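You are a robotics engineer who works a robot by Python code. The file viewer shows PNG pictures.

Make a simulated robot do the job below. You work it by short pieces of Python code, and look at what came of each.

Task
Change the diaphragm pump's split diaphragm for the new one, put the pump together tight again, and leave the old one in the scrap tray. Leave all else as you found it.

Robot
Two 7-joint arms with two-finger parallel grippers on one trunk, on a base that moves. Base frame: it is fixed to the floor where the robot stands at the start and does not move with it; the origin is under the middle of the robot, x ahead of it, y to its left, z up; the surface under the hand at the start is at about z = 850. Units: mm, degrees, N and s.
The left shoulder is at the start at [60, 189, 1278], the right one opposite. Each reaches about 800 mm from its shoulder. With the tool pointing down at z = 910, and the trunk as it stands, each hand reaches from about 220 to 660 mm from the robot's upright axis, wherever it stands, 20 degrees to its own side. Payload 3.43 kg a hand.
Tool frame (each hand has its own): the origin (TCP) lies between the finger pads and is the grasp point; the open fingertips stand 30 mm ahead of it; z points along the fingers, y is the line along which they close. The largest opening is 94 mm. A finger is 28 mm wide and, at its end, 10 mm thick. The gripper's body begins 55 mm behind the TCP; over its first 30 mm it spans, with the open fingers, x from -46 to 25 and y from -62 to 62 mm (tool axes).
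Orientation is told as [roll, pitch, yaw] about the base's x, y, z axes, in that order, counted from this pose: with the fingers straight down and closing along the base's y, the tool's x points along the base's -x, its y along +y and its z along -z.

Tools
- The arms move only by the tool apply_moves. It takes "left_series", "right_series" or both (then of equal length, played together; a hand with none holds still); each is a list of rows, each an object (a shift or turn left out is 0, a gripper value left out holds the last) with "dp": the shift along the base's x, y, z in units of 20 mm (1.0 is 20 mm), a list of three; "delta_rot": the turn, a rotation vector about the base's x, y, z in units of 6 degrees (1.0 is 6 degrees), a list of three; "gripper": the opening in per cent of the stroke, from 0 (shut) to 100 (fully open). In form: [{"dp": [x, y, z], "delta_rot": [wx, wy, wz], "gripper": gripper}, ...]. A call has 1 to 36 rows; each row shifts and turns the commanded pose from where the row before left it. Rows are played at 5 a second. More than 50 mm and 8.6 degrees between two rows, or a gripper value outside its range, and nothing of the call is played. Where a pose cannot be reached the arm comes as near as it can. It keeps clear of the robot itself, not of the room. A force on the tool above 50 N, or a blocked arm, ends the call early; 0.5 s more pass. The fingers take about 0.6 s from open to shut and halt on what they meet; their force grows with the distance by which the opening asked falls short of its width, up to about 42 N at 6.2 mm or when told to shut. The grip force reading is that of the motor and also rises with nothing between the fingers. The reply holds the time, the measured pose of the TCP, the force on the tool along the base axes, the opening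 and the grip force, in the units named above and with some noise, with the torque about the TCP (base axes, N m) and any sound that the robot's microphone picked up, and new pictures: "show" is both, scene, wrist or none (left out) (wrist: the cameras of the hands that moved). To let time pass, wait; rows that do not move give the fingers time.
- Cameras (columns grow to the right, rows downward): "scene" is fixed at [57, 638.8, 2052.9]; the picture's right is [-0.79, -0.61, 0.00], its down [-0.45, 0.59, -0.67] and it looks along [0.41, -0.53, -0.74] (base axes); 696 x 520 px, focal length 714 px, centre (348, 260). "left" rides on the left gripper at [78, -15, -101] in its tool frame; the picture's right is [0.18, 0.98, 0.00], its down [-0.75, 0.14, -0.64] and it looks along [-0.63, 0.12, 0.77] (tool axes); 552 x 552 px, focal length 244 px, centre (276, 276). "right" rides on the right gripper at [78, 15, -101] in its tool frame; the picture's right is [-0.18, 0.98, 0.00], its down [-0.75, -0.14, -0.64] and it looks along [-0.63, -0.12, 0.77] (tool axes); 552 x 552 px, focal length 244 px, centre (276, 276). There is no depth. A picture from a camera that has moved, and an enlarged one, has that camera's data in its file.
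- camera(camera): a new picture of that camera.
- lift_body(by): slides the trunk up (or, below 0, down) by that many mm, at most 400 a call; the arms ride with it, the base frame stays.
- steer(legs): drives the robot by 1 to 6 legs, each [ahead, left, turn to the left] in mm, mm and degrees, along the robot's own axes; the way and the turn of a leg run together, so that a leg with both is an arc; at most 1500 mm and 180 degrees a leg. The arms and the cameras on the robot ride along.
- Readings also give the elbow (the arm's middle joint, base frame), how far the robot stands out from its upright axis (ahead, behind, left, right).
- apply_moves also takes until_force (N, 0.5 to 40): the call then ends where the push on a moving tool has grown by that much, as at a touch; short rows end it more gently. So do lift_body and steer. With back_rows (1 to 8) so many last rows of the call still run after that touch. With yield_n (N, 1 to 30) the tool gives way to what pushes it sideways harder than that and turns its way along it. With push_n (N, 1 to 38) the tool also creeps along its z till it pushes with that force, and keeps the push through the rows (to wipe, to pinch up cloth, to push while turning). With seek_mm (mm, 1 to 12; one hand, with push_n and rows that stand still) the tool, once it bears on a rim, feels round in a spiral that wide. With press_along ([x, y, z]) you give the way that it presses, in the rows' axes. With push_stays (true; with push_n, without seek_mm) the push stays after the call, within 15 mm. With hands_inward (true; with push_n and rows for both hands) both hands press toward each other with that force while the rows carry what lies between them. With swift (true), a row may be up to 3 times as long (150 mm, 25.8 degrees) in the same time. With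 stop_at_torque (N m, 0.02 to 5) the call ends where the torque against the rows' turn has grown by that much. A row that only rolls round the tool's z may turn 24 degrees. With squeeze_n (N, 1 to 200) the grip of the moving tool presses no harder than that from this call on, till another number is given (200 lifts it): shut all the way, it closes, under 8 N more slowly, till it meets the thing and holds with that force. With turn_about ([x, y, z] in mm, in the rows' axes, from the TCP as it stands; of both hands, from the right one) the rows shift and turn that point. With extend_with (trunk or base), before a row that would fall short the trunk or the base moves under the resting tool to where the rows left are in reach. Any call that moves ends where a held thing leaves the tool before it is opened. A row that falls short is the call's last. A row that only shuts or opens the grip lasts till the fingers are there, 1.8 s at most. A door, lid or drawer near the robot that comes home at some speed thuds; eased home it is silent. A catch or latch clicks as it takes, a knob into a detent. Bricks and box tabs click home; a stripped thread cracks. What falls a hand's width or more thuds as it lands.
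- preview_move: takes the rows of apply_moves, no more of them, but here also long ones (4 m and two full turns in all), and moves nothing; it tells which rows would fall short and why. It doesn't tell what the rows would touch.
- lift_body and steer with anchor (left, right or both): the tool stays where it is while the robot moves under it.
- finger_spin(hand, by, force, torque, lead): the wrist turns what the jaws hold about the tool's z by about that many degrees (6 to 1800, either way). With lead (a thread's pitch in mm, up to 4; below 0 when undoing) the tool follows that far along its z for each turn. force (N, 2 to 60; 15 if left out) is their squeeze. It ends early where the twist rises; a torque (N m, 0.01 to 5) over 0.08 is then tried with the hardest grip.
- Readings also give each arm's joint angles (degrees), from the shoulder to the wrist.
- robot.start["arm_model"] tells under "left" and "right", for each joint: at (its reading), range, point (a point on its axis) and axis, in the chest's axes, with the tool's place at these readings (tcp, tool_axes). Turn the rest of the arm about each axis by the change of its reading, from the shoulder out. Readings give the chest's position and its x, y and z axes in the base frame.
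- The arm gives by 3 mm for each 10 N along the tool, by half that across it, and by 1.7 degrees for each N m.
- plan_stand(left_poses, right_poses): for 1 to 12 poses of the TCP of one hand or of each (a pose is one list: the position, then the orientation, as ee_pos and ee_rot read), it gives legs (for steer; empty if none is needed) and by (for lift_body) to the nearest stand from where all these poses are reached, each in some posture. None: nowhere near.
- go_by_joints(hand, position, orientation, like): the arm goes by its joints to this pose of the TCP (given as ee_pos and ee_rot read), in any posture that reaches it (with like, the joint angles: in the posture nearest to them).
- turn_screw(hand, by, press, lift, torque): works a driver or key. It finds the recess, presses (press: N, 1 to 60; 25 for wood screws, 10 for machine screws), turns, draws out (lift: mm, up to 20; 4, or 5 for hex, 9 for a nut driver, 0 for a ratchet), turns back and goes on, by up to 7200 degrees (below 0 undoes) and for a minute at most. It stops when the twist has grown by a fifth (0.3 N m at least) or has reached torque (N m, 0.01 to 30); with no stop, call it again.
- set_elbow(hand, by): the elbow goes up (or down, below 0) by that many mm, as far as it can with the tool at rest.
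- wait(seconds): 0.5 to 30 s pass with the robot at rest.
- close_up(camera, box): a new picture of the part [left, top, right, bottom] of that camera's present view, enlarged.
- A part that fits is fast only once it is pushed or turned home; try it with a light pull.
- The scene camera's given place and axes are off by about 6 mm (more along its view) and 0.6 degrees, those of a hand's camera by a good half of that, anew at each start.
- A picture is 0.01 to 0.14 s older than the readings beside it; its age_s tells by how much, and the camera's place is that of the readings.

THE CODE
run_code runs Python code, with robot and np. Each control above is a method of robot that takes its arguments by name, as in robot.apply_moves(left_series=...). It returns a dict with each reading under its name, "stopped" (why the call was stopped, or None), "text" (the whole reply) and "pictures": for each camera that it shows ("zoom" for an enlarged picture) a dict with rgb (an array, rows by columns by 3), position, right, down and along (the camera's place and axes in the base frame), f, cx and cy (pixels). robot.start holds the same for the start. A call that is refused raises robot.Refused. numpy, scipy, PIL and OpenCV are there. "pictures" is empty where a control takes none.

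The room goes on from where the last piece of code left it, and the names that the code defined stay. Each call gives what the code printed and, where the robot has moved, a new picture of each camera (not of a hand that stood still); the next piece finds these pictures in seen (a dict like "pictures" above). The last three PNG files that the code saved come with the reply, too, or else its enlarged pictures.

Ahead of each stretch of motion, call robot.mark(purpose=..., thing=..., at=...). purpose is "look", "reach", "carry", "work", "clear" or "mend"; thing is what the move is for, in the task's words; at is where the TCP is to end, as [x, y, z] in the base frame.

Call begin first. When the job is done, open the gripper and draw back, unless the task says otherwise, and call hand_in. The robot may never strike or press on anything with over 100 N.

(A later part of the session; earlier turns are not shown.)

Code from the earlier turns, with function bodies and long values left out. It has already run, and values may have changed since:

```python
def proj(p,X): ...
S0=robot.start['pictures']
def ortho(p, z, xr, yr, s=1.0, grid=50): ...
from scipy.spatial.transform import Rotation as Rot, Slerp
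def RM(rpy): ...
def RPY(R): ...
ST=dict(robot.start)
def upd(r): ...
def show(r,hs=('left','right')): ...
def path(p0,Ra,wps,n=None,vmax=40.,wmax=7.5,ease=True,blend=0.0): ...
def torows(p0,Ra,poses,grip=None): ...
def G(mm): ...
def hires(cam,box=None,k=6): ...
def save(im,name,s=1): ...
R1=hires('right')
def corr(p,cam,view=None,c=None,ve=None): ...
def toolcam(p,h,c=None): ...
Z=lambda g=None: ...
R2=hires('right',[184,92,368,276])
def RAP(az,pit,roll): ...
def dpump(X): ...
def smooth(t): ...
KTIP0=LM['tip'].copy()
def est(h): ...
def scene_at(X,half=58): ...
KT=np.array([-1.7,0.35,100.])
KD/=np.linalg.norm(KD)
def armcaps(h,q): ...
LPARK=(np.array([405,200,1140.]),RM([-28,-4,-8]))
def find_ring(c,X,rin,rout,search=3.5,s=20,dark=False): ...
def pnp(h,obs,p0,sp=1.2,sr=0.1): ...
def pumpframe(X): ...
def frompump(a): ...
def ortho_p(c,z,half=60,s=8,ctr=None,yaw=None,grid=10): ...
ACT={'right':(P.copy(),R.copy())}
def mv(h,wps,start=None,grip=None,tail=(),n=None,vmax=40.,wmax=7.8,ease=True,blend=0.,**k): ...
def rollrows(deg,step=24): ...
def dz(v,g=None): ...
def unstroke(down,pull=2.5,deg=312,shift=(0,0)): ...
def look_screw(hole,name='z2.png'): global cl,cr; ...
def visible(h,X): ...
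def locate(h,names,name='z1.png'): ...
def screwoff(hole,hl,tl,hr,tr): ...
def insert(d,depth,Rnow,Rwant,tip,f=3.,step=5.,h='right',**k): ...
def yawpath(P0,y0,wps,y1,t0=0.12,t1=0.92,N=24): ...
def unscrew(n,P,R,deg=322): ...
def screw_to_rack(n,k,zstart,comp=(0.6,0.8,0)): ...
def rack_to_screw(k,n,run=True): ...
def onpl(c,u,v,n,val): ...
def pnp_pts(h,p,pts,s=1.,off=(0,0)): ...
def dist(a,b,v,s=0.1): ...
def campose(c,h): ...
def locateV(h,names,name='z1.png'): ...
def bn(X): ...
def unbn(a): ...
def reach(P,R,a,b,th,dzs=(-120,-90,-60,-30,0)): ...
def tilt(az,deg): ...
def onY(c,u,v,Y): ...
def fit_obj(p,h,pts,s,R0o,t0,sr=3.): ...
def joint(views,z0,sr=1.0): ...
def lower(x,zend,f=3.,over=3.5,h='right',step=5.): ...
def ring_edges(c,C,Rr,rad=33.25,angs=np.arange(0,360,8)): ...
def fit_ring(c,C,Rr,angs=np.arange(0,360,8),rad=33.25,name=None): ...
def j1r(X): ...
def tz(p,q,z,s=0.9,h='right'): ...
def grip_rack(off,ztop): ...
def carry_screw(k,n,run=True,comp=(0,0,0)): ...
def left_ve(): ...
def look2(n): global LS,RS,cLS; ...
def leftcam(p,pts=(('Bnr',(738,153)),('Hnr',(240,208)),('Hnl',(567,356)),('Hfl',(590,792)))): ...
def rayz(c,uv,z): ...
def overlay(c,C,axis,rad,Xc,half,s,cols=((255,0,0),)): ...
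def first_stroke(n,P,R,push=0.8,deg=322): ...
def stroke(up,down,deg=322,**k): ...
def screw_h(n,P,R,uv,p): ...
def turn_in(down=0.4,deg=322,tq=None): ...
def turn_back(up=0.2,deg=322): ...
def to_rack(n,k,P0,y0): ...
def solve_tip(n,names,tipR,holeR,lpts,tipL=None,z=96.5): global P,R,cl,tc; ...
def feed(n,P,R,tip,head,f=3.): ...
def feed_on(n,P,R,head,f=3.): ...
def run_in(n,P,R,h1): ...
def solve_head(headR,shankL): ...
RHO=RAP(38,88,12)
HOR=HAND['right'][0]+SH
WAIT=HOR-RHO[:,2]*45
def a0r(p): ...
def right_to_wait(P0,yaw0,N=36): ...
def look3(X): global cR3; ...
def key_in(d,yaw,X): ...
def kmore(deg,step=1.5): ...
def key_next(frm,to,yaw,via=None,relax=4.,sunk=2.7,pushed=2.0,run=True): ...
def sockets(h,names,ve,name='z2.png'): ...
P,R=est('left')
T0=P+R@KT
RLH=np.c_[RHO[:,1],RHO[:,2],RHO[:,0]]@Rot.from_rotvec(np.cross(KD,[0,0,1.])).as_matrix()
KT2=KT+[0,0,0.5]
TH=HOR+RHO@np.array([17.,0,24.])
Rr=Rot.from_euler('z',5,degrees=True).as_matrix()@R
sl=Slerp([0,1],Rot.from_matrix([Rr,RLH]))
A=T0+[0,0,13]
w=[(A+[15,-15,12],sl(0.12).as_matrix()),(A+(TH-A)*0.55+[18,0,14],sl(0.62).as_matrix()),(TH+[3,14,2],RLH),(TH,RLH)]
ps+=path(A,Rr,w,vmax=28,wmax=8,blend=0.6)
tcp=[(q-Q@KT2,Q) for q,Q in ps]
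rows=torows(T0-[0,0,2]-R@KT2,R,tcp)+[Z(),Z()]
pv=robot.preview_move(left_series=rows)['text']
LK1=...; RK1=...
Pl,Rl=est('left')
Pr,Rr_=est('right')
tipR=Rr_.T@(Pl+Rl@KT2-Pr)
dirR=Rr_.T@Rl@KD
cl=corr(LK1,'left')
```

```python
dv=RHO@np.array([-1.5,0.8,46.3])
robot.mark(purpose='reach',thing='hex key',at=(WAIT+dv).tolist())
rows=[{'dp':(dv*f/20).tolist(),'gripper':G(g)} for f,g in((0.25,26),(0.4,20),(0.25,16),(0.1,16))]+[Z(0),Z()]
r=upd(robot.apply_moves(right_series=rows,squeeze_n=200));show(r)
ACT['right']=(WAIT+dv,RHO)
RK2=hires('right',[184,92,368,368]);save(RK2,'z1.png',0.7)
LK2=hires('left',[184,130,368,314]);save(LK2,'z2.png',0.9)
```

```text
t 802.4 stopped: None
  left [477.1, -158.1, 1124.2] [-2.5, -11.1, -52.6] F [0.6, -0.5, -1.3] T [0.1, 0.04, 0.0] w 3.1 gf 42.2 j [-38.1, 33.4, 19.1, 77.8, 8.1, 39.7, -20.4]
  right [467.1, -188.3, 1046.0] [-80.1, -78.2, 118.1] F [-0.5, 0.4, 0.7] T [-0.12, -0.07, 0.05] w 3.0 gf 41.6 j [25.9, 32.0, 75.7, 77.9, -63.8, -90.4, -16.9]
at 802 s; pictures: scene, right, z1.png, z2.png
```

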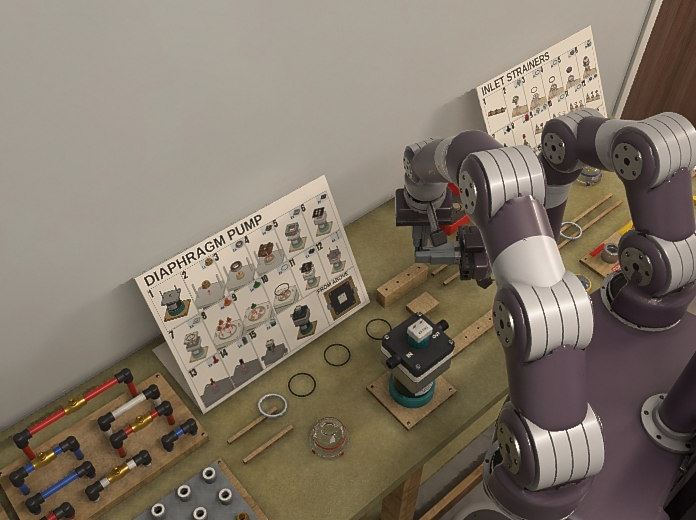

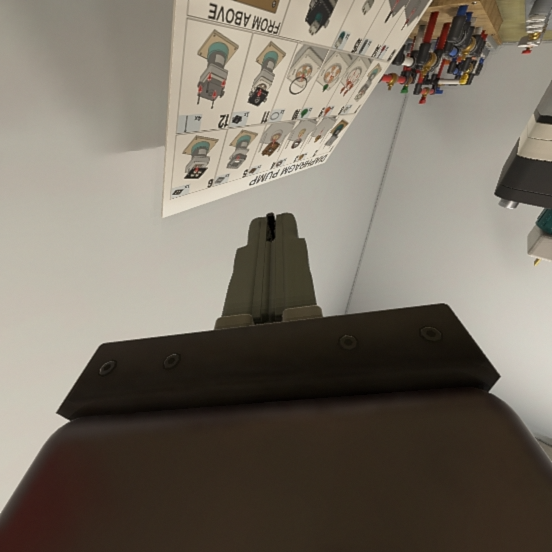

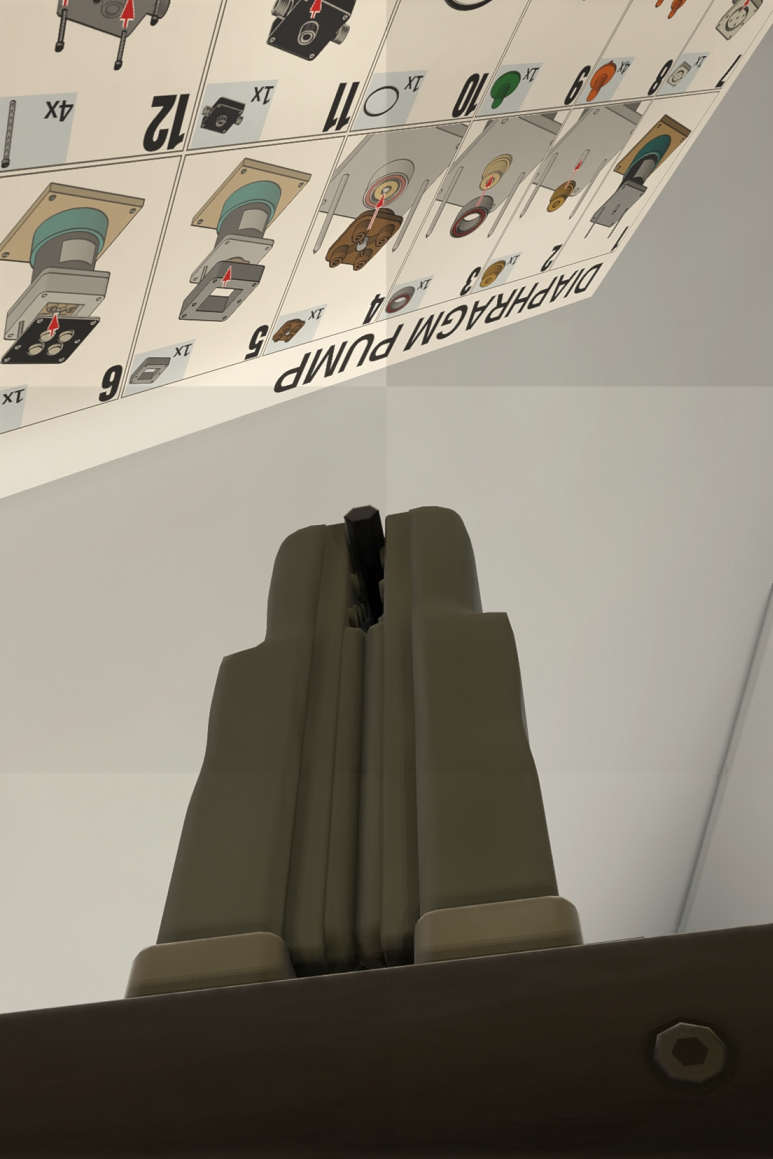

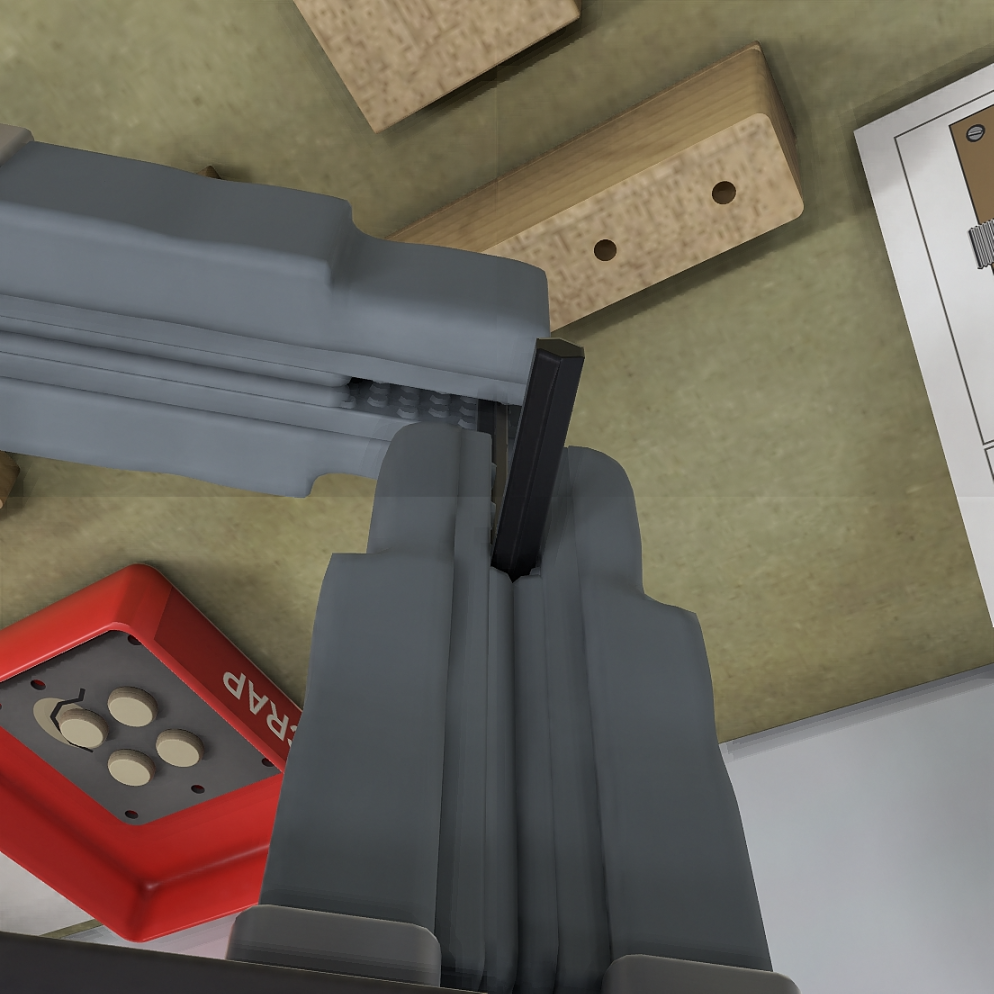

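```python
print(tz(RK2,(363,514),24,0.7),tz(RK2,(363,514),23,0.7))
KR=np.array([17.,0.2,23.7])
RB=RM([0,0,-105.9]);PB=KTIP0-RB@KR;print('TCP at the block',PB)
Ph,Rh_=ACT['right'];HV=PB+[0,0,14]
def to_block(P0,P1,yaw1,N=36):
    w=[];a1=a0r(P1)
    for t in np.linspace(0,1,N+1)[1:]:
        u=1-t
        pos=P1+(P0-P1)*np.array([smooth((u-.15)/.85),smooth((u-.1)/.6),1-(1-min(1,u/0.75))**2])
        a0=a0r(pos);pit=88*np.clip((u-.22)/.78,0,1);az=a0+(38-a0)*smooth((pit-35)/53)
        s=np.clip((u-.1)/.85,0,1);roll=(yaw1-a0)*(1-s)+12*s
        w.append((pos,RAP(az,pit,roll)))
    return w
psr=path(Ph,RHO,to_block(Ph,HV,-105.9),vmax=28,wmax=8.2,blend=0.3)
Pl,Rl=ACT['left'];zl=Rl[:,2]
LEND=(np.array([405.,200,1140]),LPARK[1])
sl=Slerp([0,1],Rot.from_matrix([Rl,LEND[1]]))
wl=[(Pl-zl*45,Rl),(Pl-zl*55+[-8,50,8],sl(0.12).as_matrix()),(np.array([440.,60,1185]),sl(0.6).as_matrix()),LEND]
psl=path(Pl,Rl,wl,vmax=32,wmax=8,blend=0.5)
delay=5;n=max(len(psl),delay+len(psr));print(len(psl),len(psr),n)
psl2=psl+[psl[-1]]*(n-len(psl));psr2=[(Ph,RHO)]*delay+psr;psr2+=[psr2[-1]]*(n-len(psr2))
body=[(14,12,30),(-14,12,30),(14,-12,30),(-14,-12,30),(100,15,-90),(100,-10,-110),(25,62,-55),(25,-62,-55),(-46,62,-55),(-46,-62,-55),(-80,0,24),(-80,32,24)]
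print('pump',[round(min(dpump(q+Q@np.array(b,float)) for b in body)) for q,Q in psr2])
print('lowest',[round(min((q+Q@np.array(b,float))[2] for b in body)) for q,Q in psr2])
print('hands',[round(min(np.linalg.norm(q+Q@np.array(b,float)-(ql+Ql@np.array([a,c,30.]))) for b in body for a in(-14,14) for c in(-15,15))) for (q,Q),(ql,Ql) in zip(psr2,psl2)])
rowsL=torows(Pl,Rl,psl2,G(36))+[Z()];rowsR=torows(Ph,RHO,psr2)+[Z()]
print(robot.preview_move(left_series=rowsL,right_series=rowsR)['text'])
```

```text
[17.41  0.2  24.  ] [17.88  0.31 23.  ]
TCP at the block [ 473.34 -156.26  890.7 ]
15 24 29
pump [85, 85, 85, 85, 85, 85, 81, 75, 71, 69, 70, 73, 78, 68, 58, 53, 54, 60, 55, 48, 46, 50, 52, 59, 52, 45, 37, 37, 37]
lowest [949, 949, 949, 949, 949, 956, 965, 974, 984, 994, 1005, 1016, 1015, 1012, 1010, 1007, 1003, 999, 993, 987, 980, 972, 964, 954, 942, 926, 907, 886, 875]
hands [22, 23, 33, 47, 62, 84, 111, 144, 180, 210, 233, 260, 278, 292, 299, 297, 294, 281, 269, 259, 250, 244, 241, 238, 238, 242, 251, 258, 263]
every row is in reach
at 802 s; pictures: scene
```

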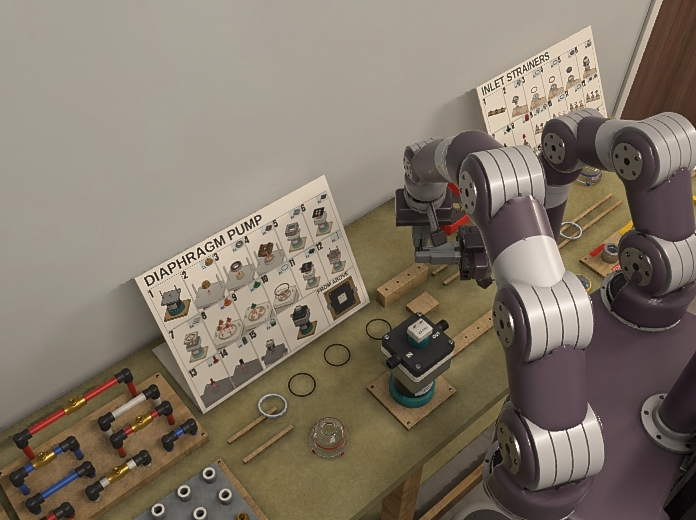

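```python
robot.mark(purpose='clear',thing='hex key',at=LEND[0].tolist())
r=upd(robot.apply_moves(left_series=[Z(G(36))]));show(r)
LK3=hires('left',[184,130,368,314]);save(LK3,'z2.png',0.9)
```

```text
t 803.1 stopped: None
  left [476.3, -157.5, 1124.4] [-2.5, -11.0, -52.6] F [-0.7, -0.6, 0.1] T [0.0, -0.02, 0.01] w 35.9 gf 0.1 j [-38.2, 33.4, 19.1, 77.7, 8.0, 39.9, -20.3]
  right [467.3, -188.4, 1046.0] [-79.8, -78.3, 117.9] F [-0.4, 0.2, -0.3] T [-0.01, 0.02, -0.01] w 3.0 gf 42.0 j [25.9, 32.0, 75.6, 77.9, -63.7, -90.4, -16.6]
at 803 s; pictures: scene, left, z2.png
```

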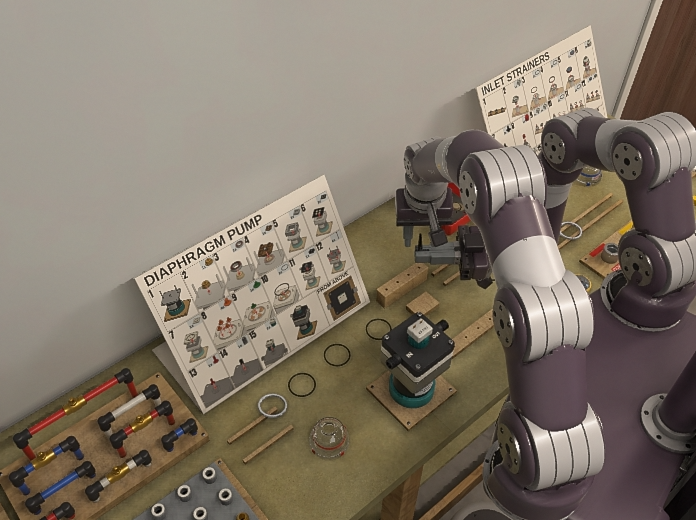

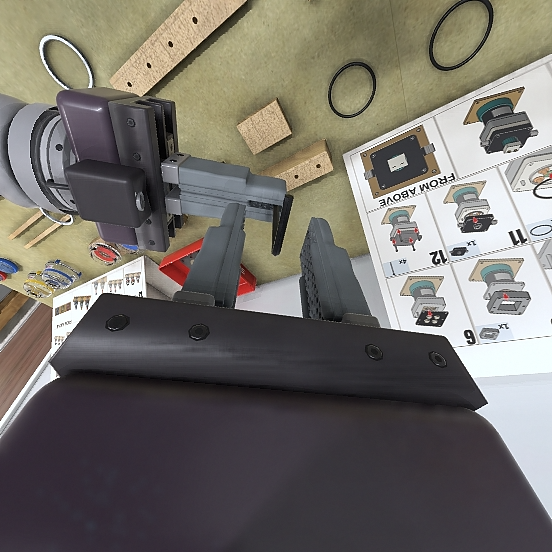

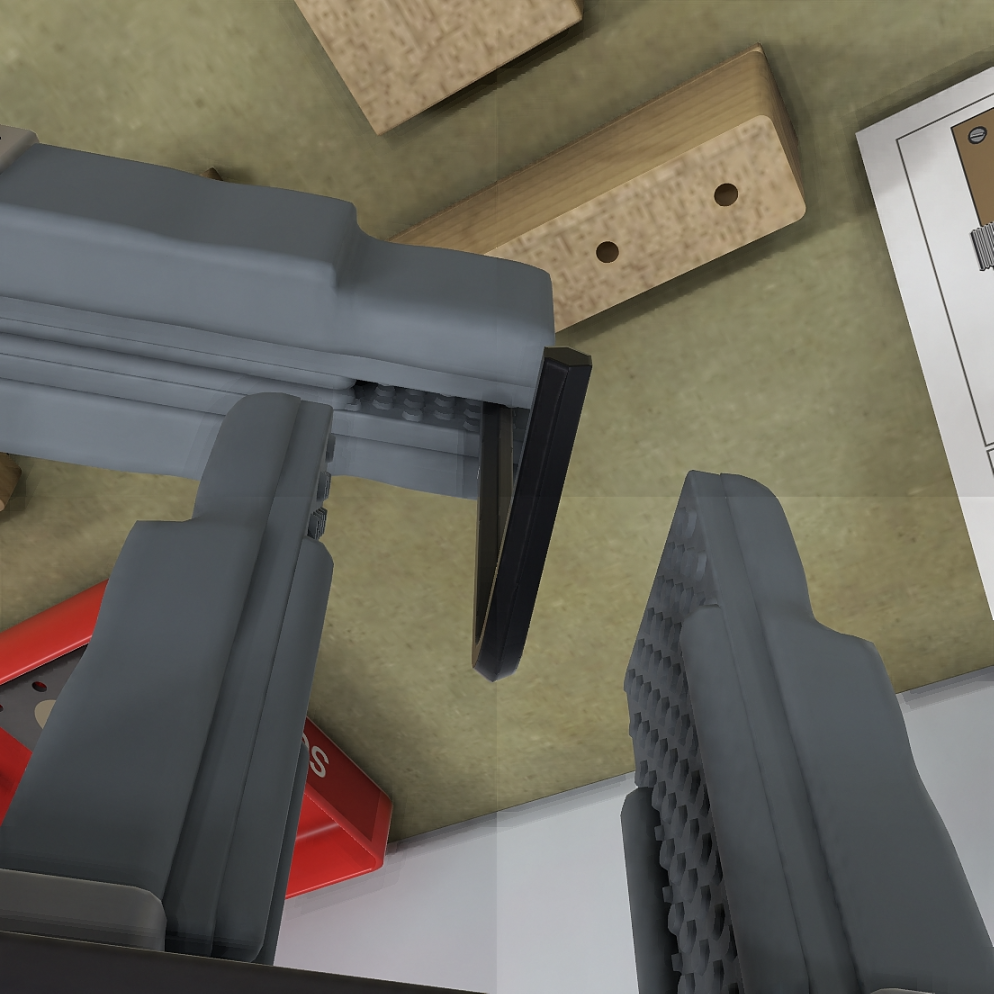

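```python
robot.mark(purpose='carry',thing='hex key back to its block',at=PB.tolist())
r=upd(robot.apply_moves(left_series=rowsL,right_series=rowsR));show(r)
ACT['right']=(HV,RB);ACT['left']=LEND
RK3=hires('right',[184,138,368,322]);save(RK3,'z1.png',0.9)
LK4=hires('left',[70,30,254,214]);save(LK4,'z2.png',0.9)
cS=corr(scene_at(np.array([468,-185,867.])),'scene');save(cS,'z3.png',1.4)
```

```text
t 810.2 stopped: None
  left [404.8, 200.4, 1138.5] [-28.2, -4.3, -8.9] F [0.0, -0.3, 0.2] T [-0.01, -0.02, -0.04] w 35.9 gf 0.1 j [23.1, 10.1, 31.3, 104.9, 34.1, 51.3, -58.7]
  right [473.0, -157.1, 903.6] [-0.2, 0.0, -106.0] F [0.2, -0.6, 0.5] T [0.02, 0.02, 0.0] w 3.0 gf 41.7 j [-8.1, 47.7, 36.4, 80.9, 0.4, 15.1, 113.7]
at 810 s; pictures: scene, right, left, z1.png, z2.png, z3.png
```

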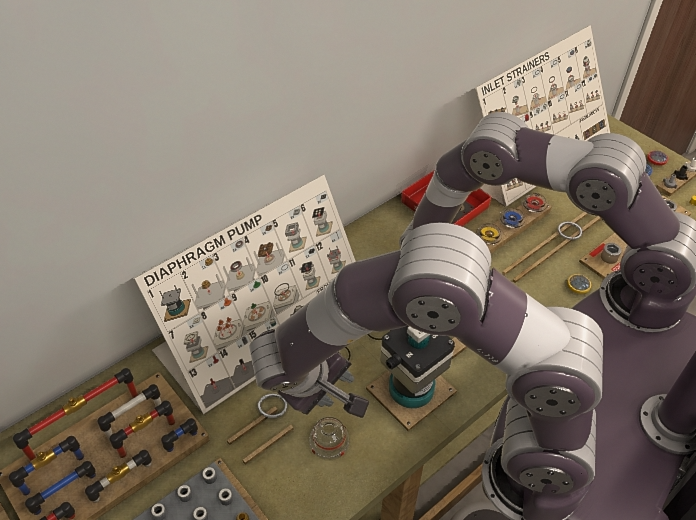

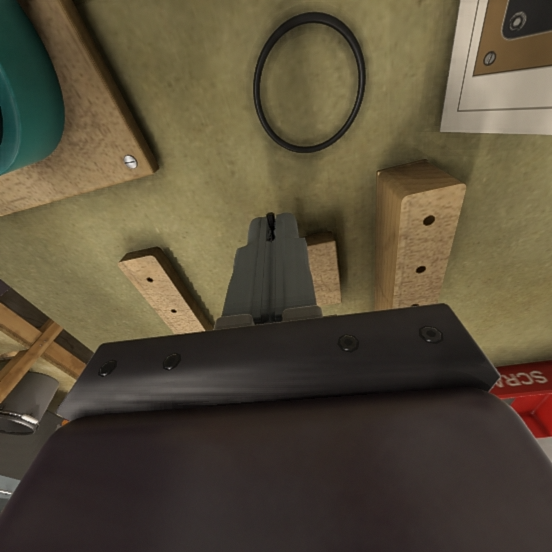

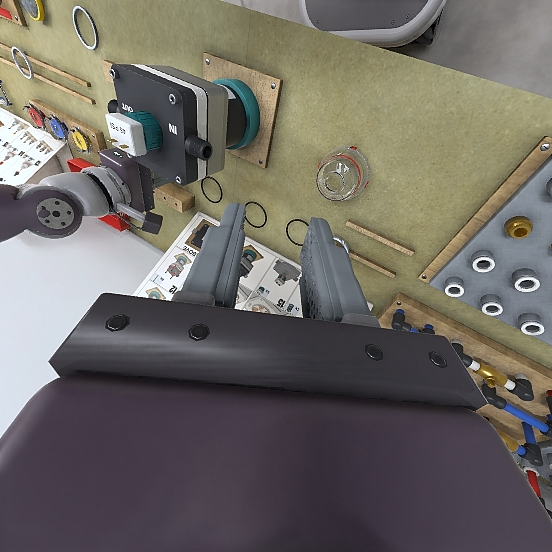

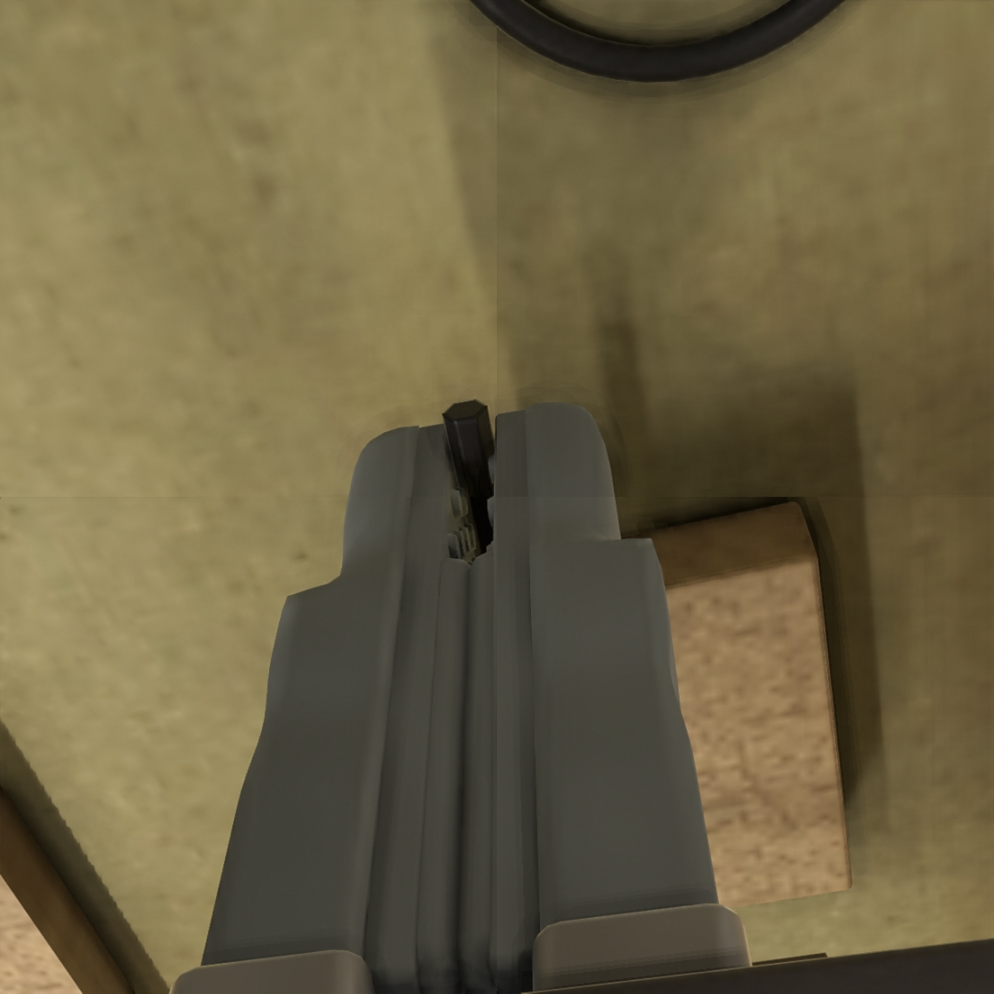

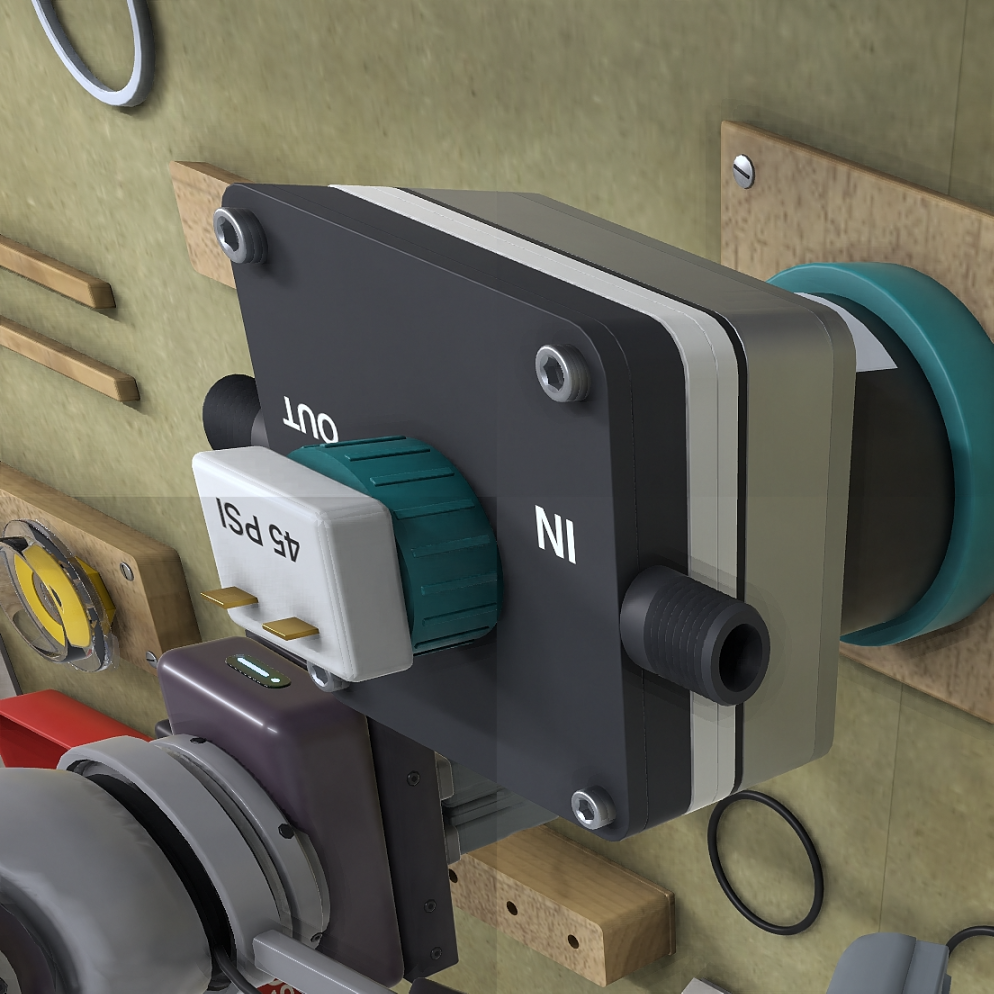

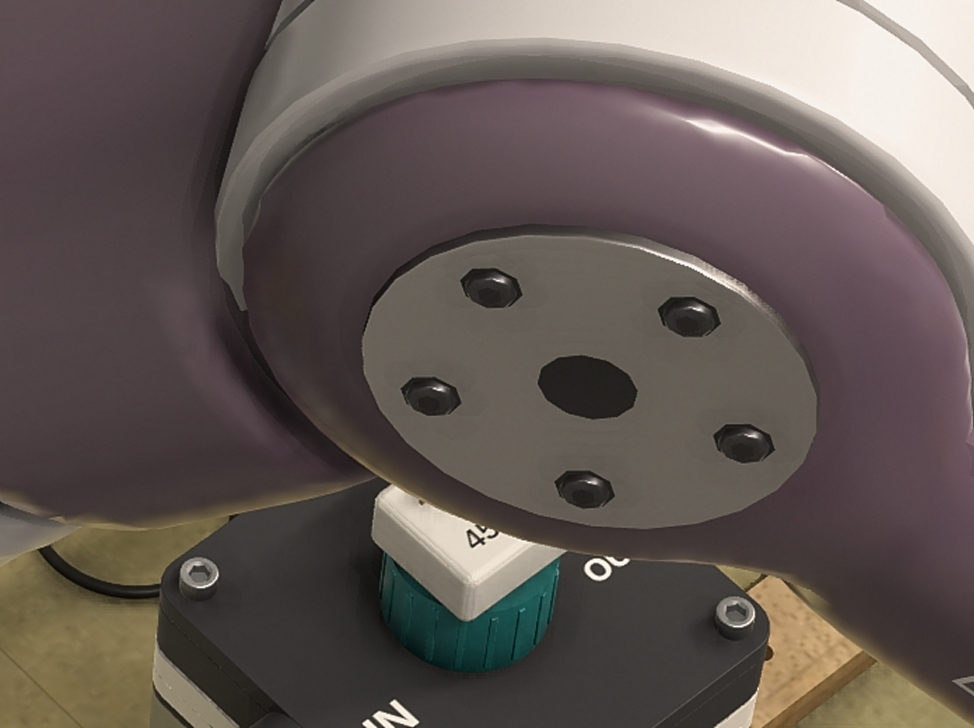

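```python
a=tz(RK3,(815,556),38.8);b=tz(RK3,(851,886),38.8);c_=tz(RK3,(668,586),38.8);print(a,b,c_)
if a[0]<-16.5 and c_[0]<-16.5:
    rows=[dz(-4),dz(-4),dz(-2.5),dz(-1.2),dz(-1),dz(-0.8),dz(-0.7),dz(-0.7)]
    r=upd(robot.apply_moves(right_series=rows,until_force=2));show(r,('right',))
    RK4=hires('right',[184,138,368,322]);save(RK4,'z1.png',0.9)
    print(tz(RK4,(815,556),26))
```

```text
[-15.32  35.86  38.8 ] [-73.54  39.25  38.8 ] [-16.37  18.1   38.8 ]
at 810 s; pictures: none, as the robot has not moved
```

```python
for k in ['R1','L1','A1','A0','S1','S0_','B2','A2','L2','Lk','R3','R4','L3']:
    p=globals()[k]
    if isinstance(p,dict) and 'rgb' in p: print(k,p['rgb'].shape,p['position'],p['f'])
im1=ortho(corr(R1,'right'),865,(430,520),(-250,-120),7,10)
save(im1,'z1.png')
im2=ortho(corr(S0['scene'],'scene'),865,(430,520),(-250,-120),7,10);save(im2,'z2.png')
```

```text
R1 (2208, 3312, 3) [ 502.7  -88.1 1050.8] 1467.3
L1 (2208, 3312, 3) [ 338.3   79.5 1280.5] 1467.3
L2 (1656, 1104, 3) [ 362.7  -61.3 1259.2] 1467.3
R3 (1104, 1104, 3) [ 348.9 -233.3  970.1] 1467.3
R4 (1104, 552, 3) [ 350.5 -235.6  969.1] 1467.3
L3 (1104, 552, 3) [ 374.3  -70.  1209.8] 1467.3
at 810 s; pictures: z1.png, z2.png
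```

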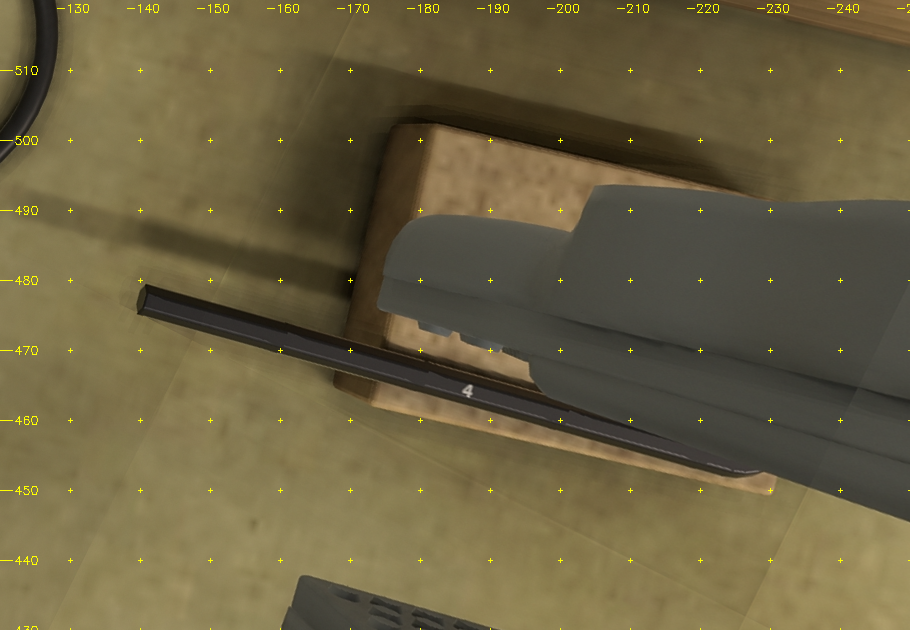

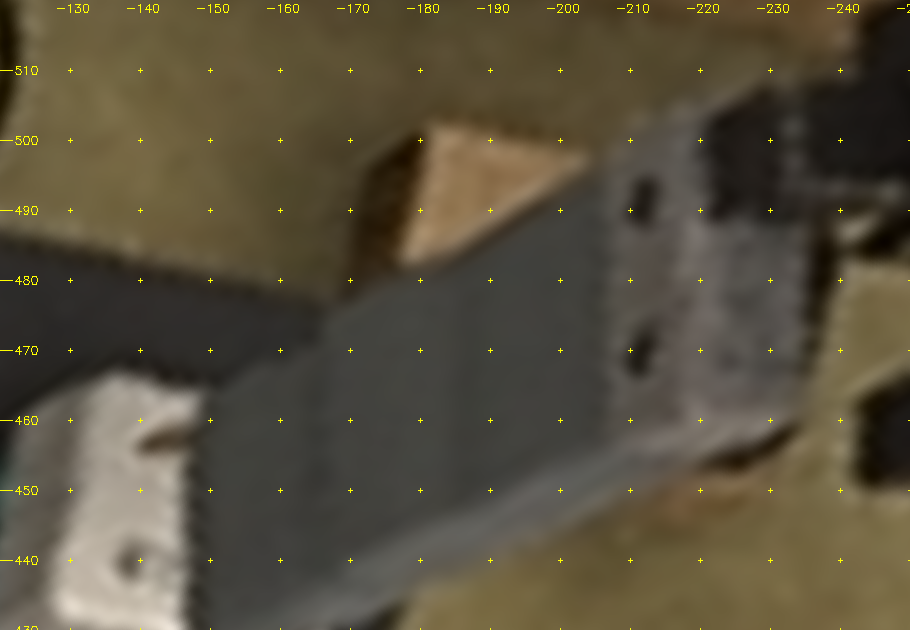

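```python
d=RB@np.array([3.8,2.3,0])
rows=[{'dp':[d[0]/40,d[1]/40,-4/20]},{'dp':[d[0]/40,d[1]/40,-4/20]},dz(-2.5),dz(-1.2),dz(-1),dz(-0.8),dz(-0.7),dz(-0.7)]
r=upd(robot.apply_moves(right_series=rows,until_force=2));show(r,('right',))
RK4=hires('right',[184,138,368,322]);save(RK4,'z1.png',0.9)
```

```text
t 812.4 stopped: stopped in row 8 (right hand): the force on the tool changed by as much as was asked; the commanded pose now lies on the row's line, as far along as the tool got
  right [476.0, -154.0, 889.9] [-0.2, -0.2, -106.0] F [-0.3, 0.9, 1.7] T [-0.1, 0.03, -0.03] w 3.0 gf 41.5 j [-8.5, 50.7, 36.0, 78.4, -0.2, 15.0, 114.7]
at 812 s; pictures: scene, right, z1.png
```

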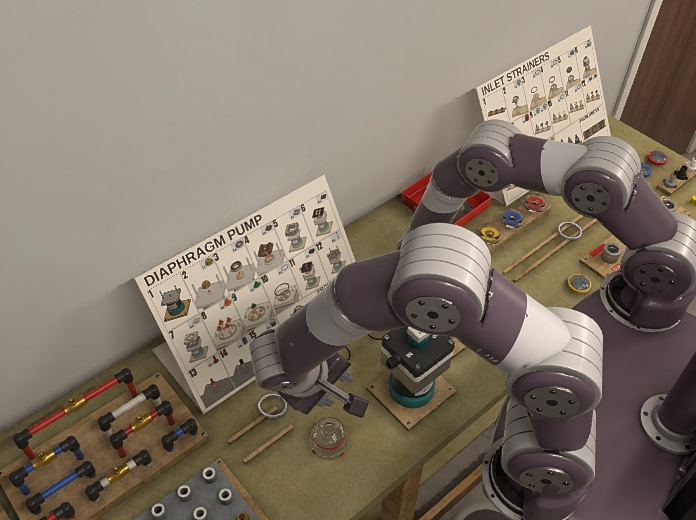

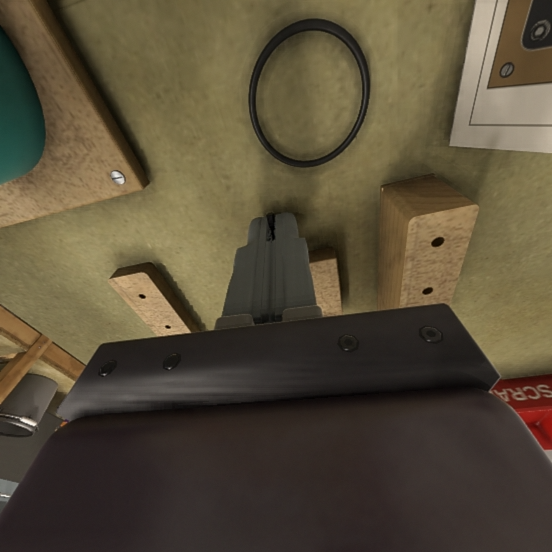

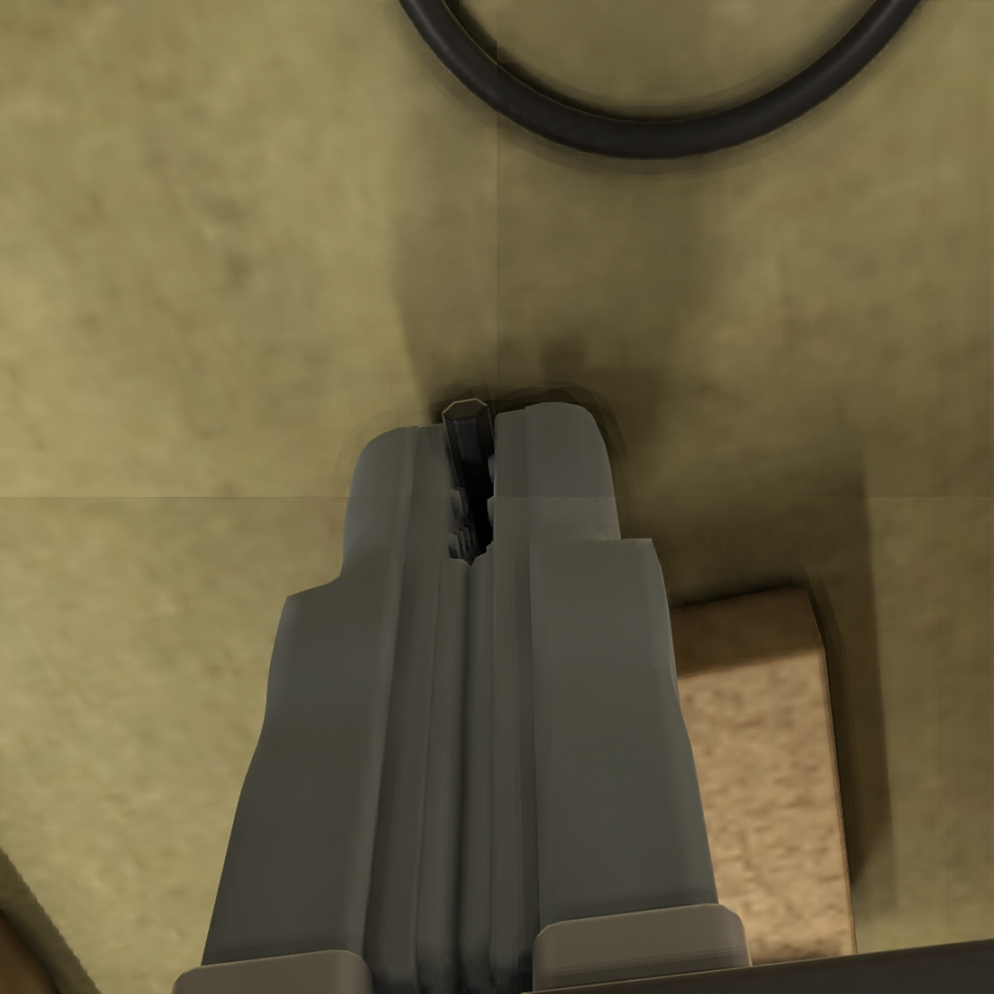

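```python
P0=np.array([476.3,-154.,890.]);END=np.array([465.,-200,1070])
robot.mark(purpose='clear',thing='hex key',at=END.tolist())
r=upd(robot.apply_moves(right_series=[dz(0.3,G(12)),Z(G(26))]));show(r,('right',))
RK5=hires('right',[184,138,368,322]);save(RK5,'z1.png',0.9)
if r['right_width']>20:
    ps=path(P0,RB,[(P0+[0,0,25],RB),(P0+[-1,-8,80],RB),(END,RB)],vmax=34,blend=0.5)
    print([round(min(dpump(q+Q@np.array(b,float)) for b in body[:-2])) for q,Q in ps])
    r=upd(robot.apply_moves(right_series=torows(P0,RB,ps,np.r_[G(26),G(26),np.linspace(G(30),G(50),len(ps)-2)])+[Z()]));show(r)
    RK6=hires('right',[184,46,460,322]);save(RK6,'z2.png',0.6)
    LK6=hires('left',[0,30,276,306]);save(LK6,'z3.png',0.65)
```

```text
t 813.4 stopped: None
  right [476.8, -152.8, 889.4] [0.0, 0.1, -106.1] F [-0.3, -0.2, -0.2] T [0.01, -0.02, -0.02] w 25.9 gf 0.1 j [-8.5, 50.6, 36.2, 78.6, 0.4, 14.6, 114.2]
[35, 37, 41, 52, 74, 99, 109, 113]
t 815.4 stopped: None
  left [405.1, 200.3, 1138.6] [-28.2, -4.3, -8.9] F [-0.2, -0.3, -0.6] T [0.03, -0.05, -0.01] w 35.9 gf 0.0 j [23.0, 10.2, 31.3, 104.8, 34.1, 51.4, -58.7]
  right [463.8, -200.0, 1071.5] [0.1, 0.0, -106.0] F [0.7, 0.2, 0.6] T [-0.01, 0.0, 0.01] w 49.9 gf 0.0 j [-1.7, 20.6, 31.2, 97.7, 0.0, 30.3, 107.6]
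at 815 s; pictures: scene, right, z1.png, z2.png, z3.png
```

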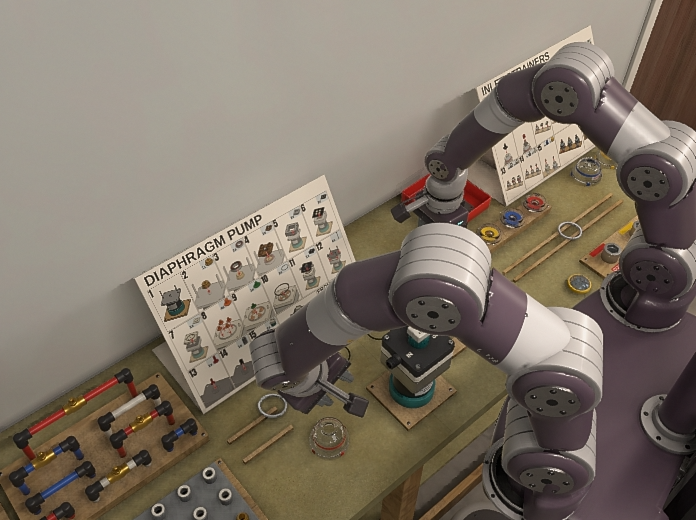

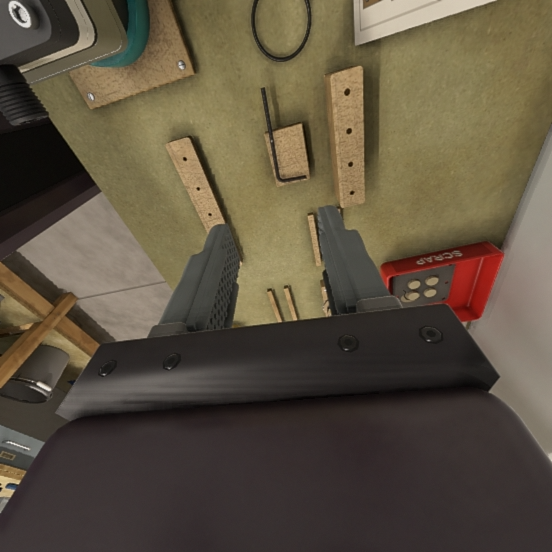

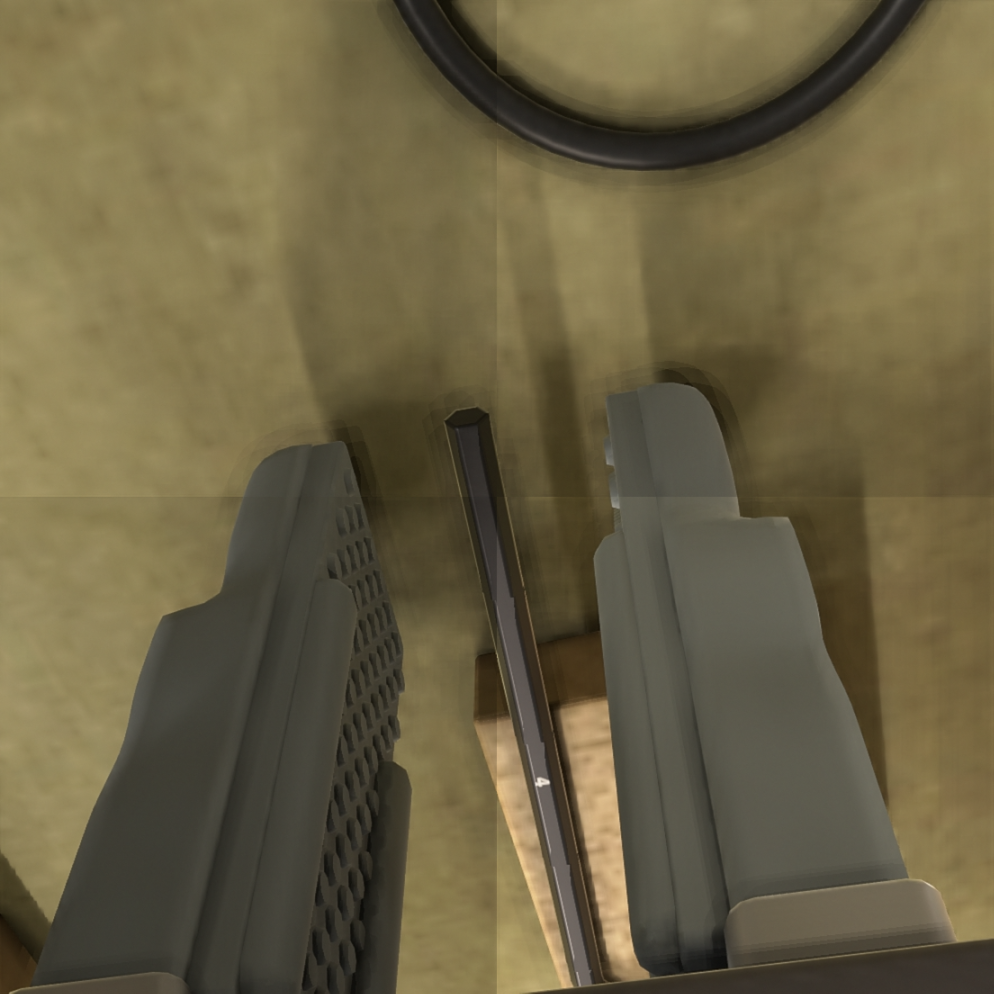

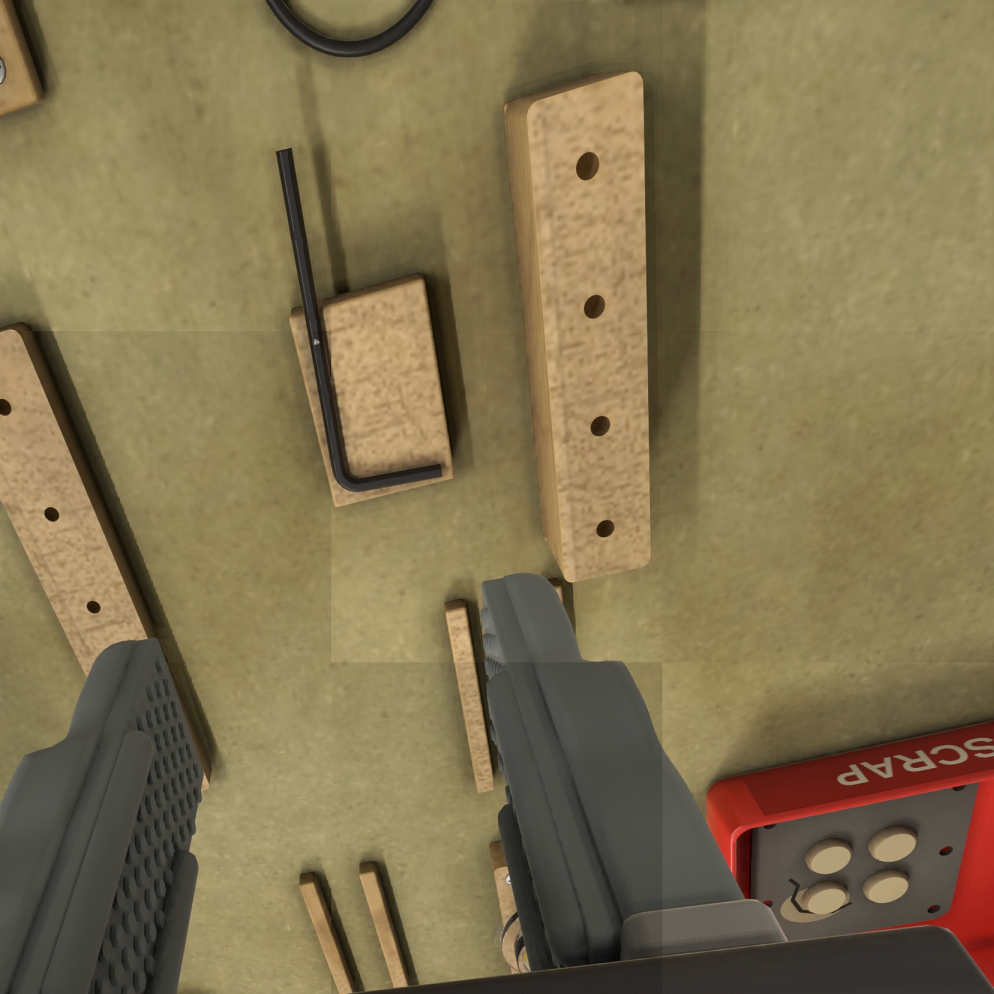

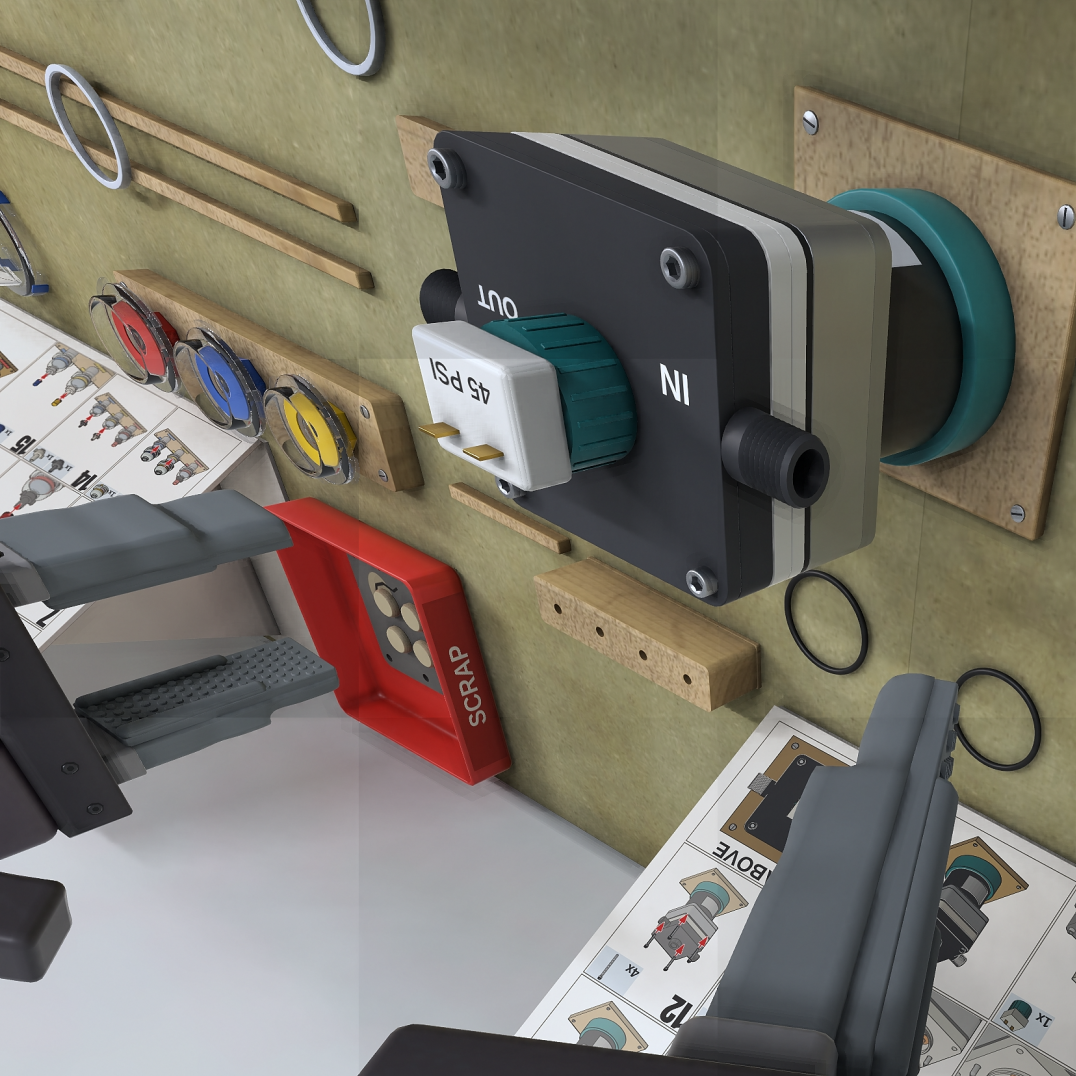

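```python
now=robot.camera(camera='scene')['pictures']['scene']
save(np.hstack([S0['scene']['rgb'],now['rgb']]),'z1.png',1.3)
print([k for k in ST if 'sound' in k or 'heard' in k])
```

```text
[]
at 815 s; pictures: z1.png
```

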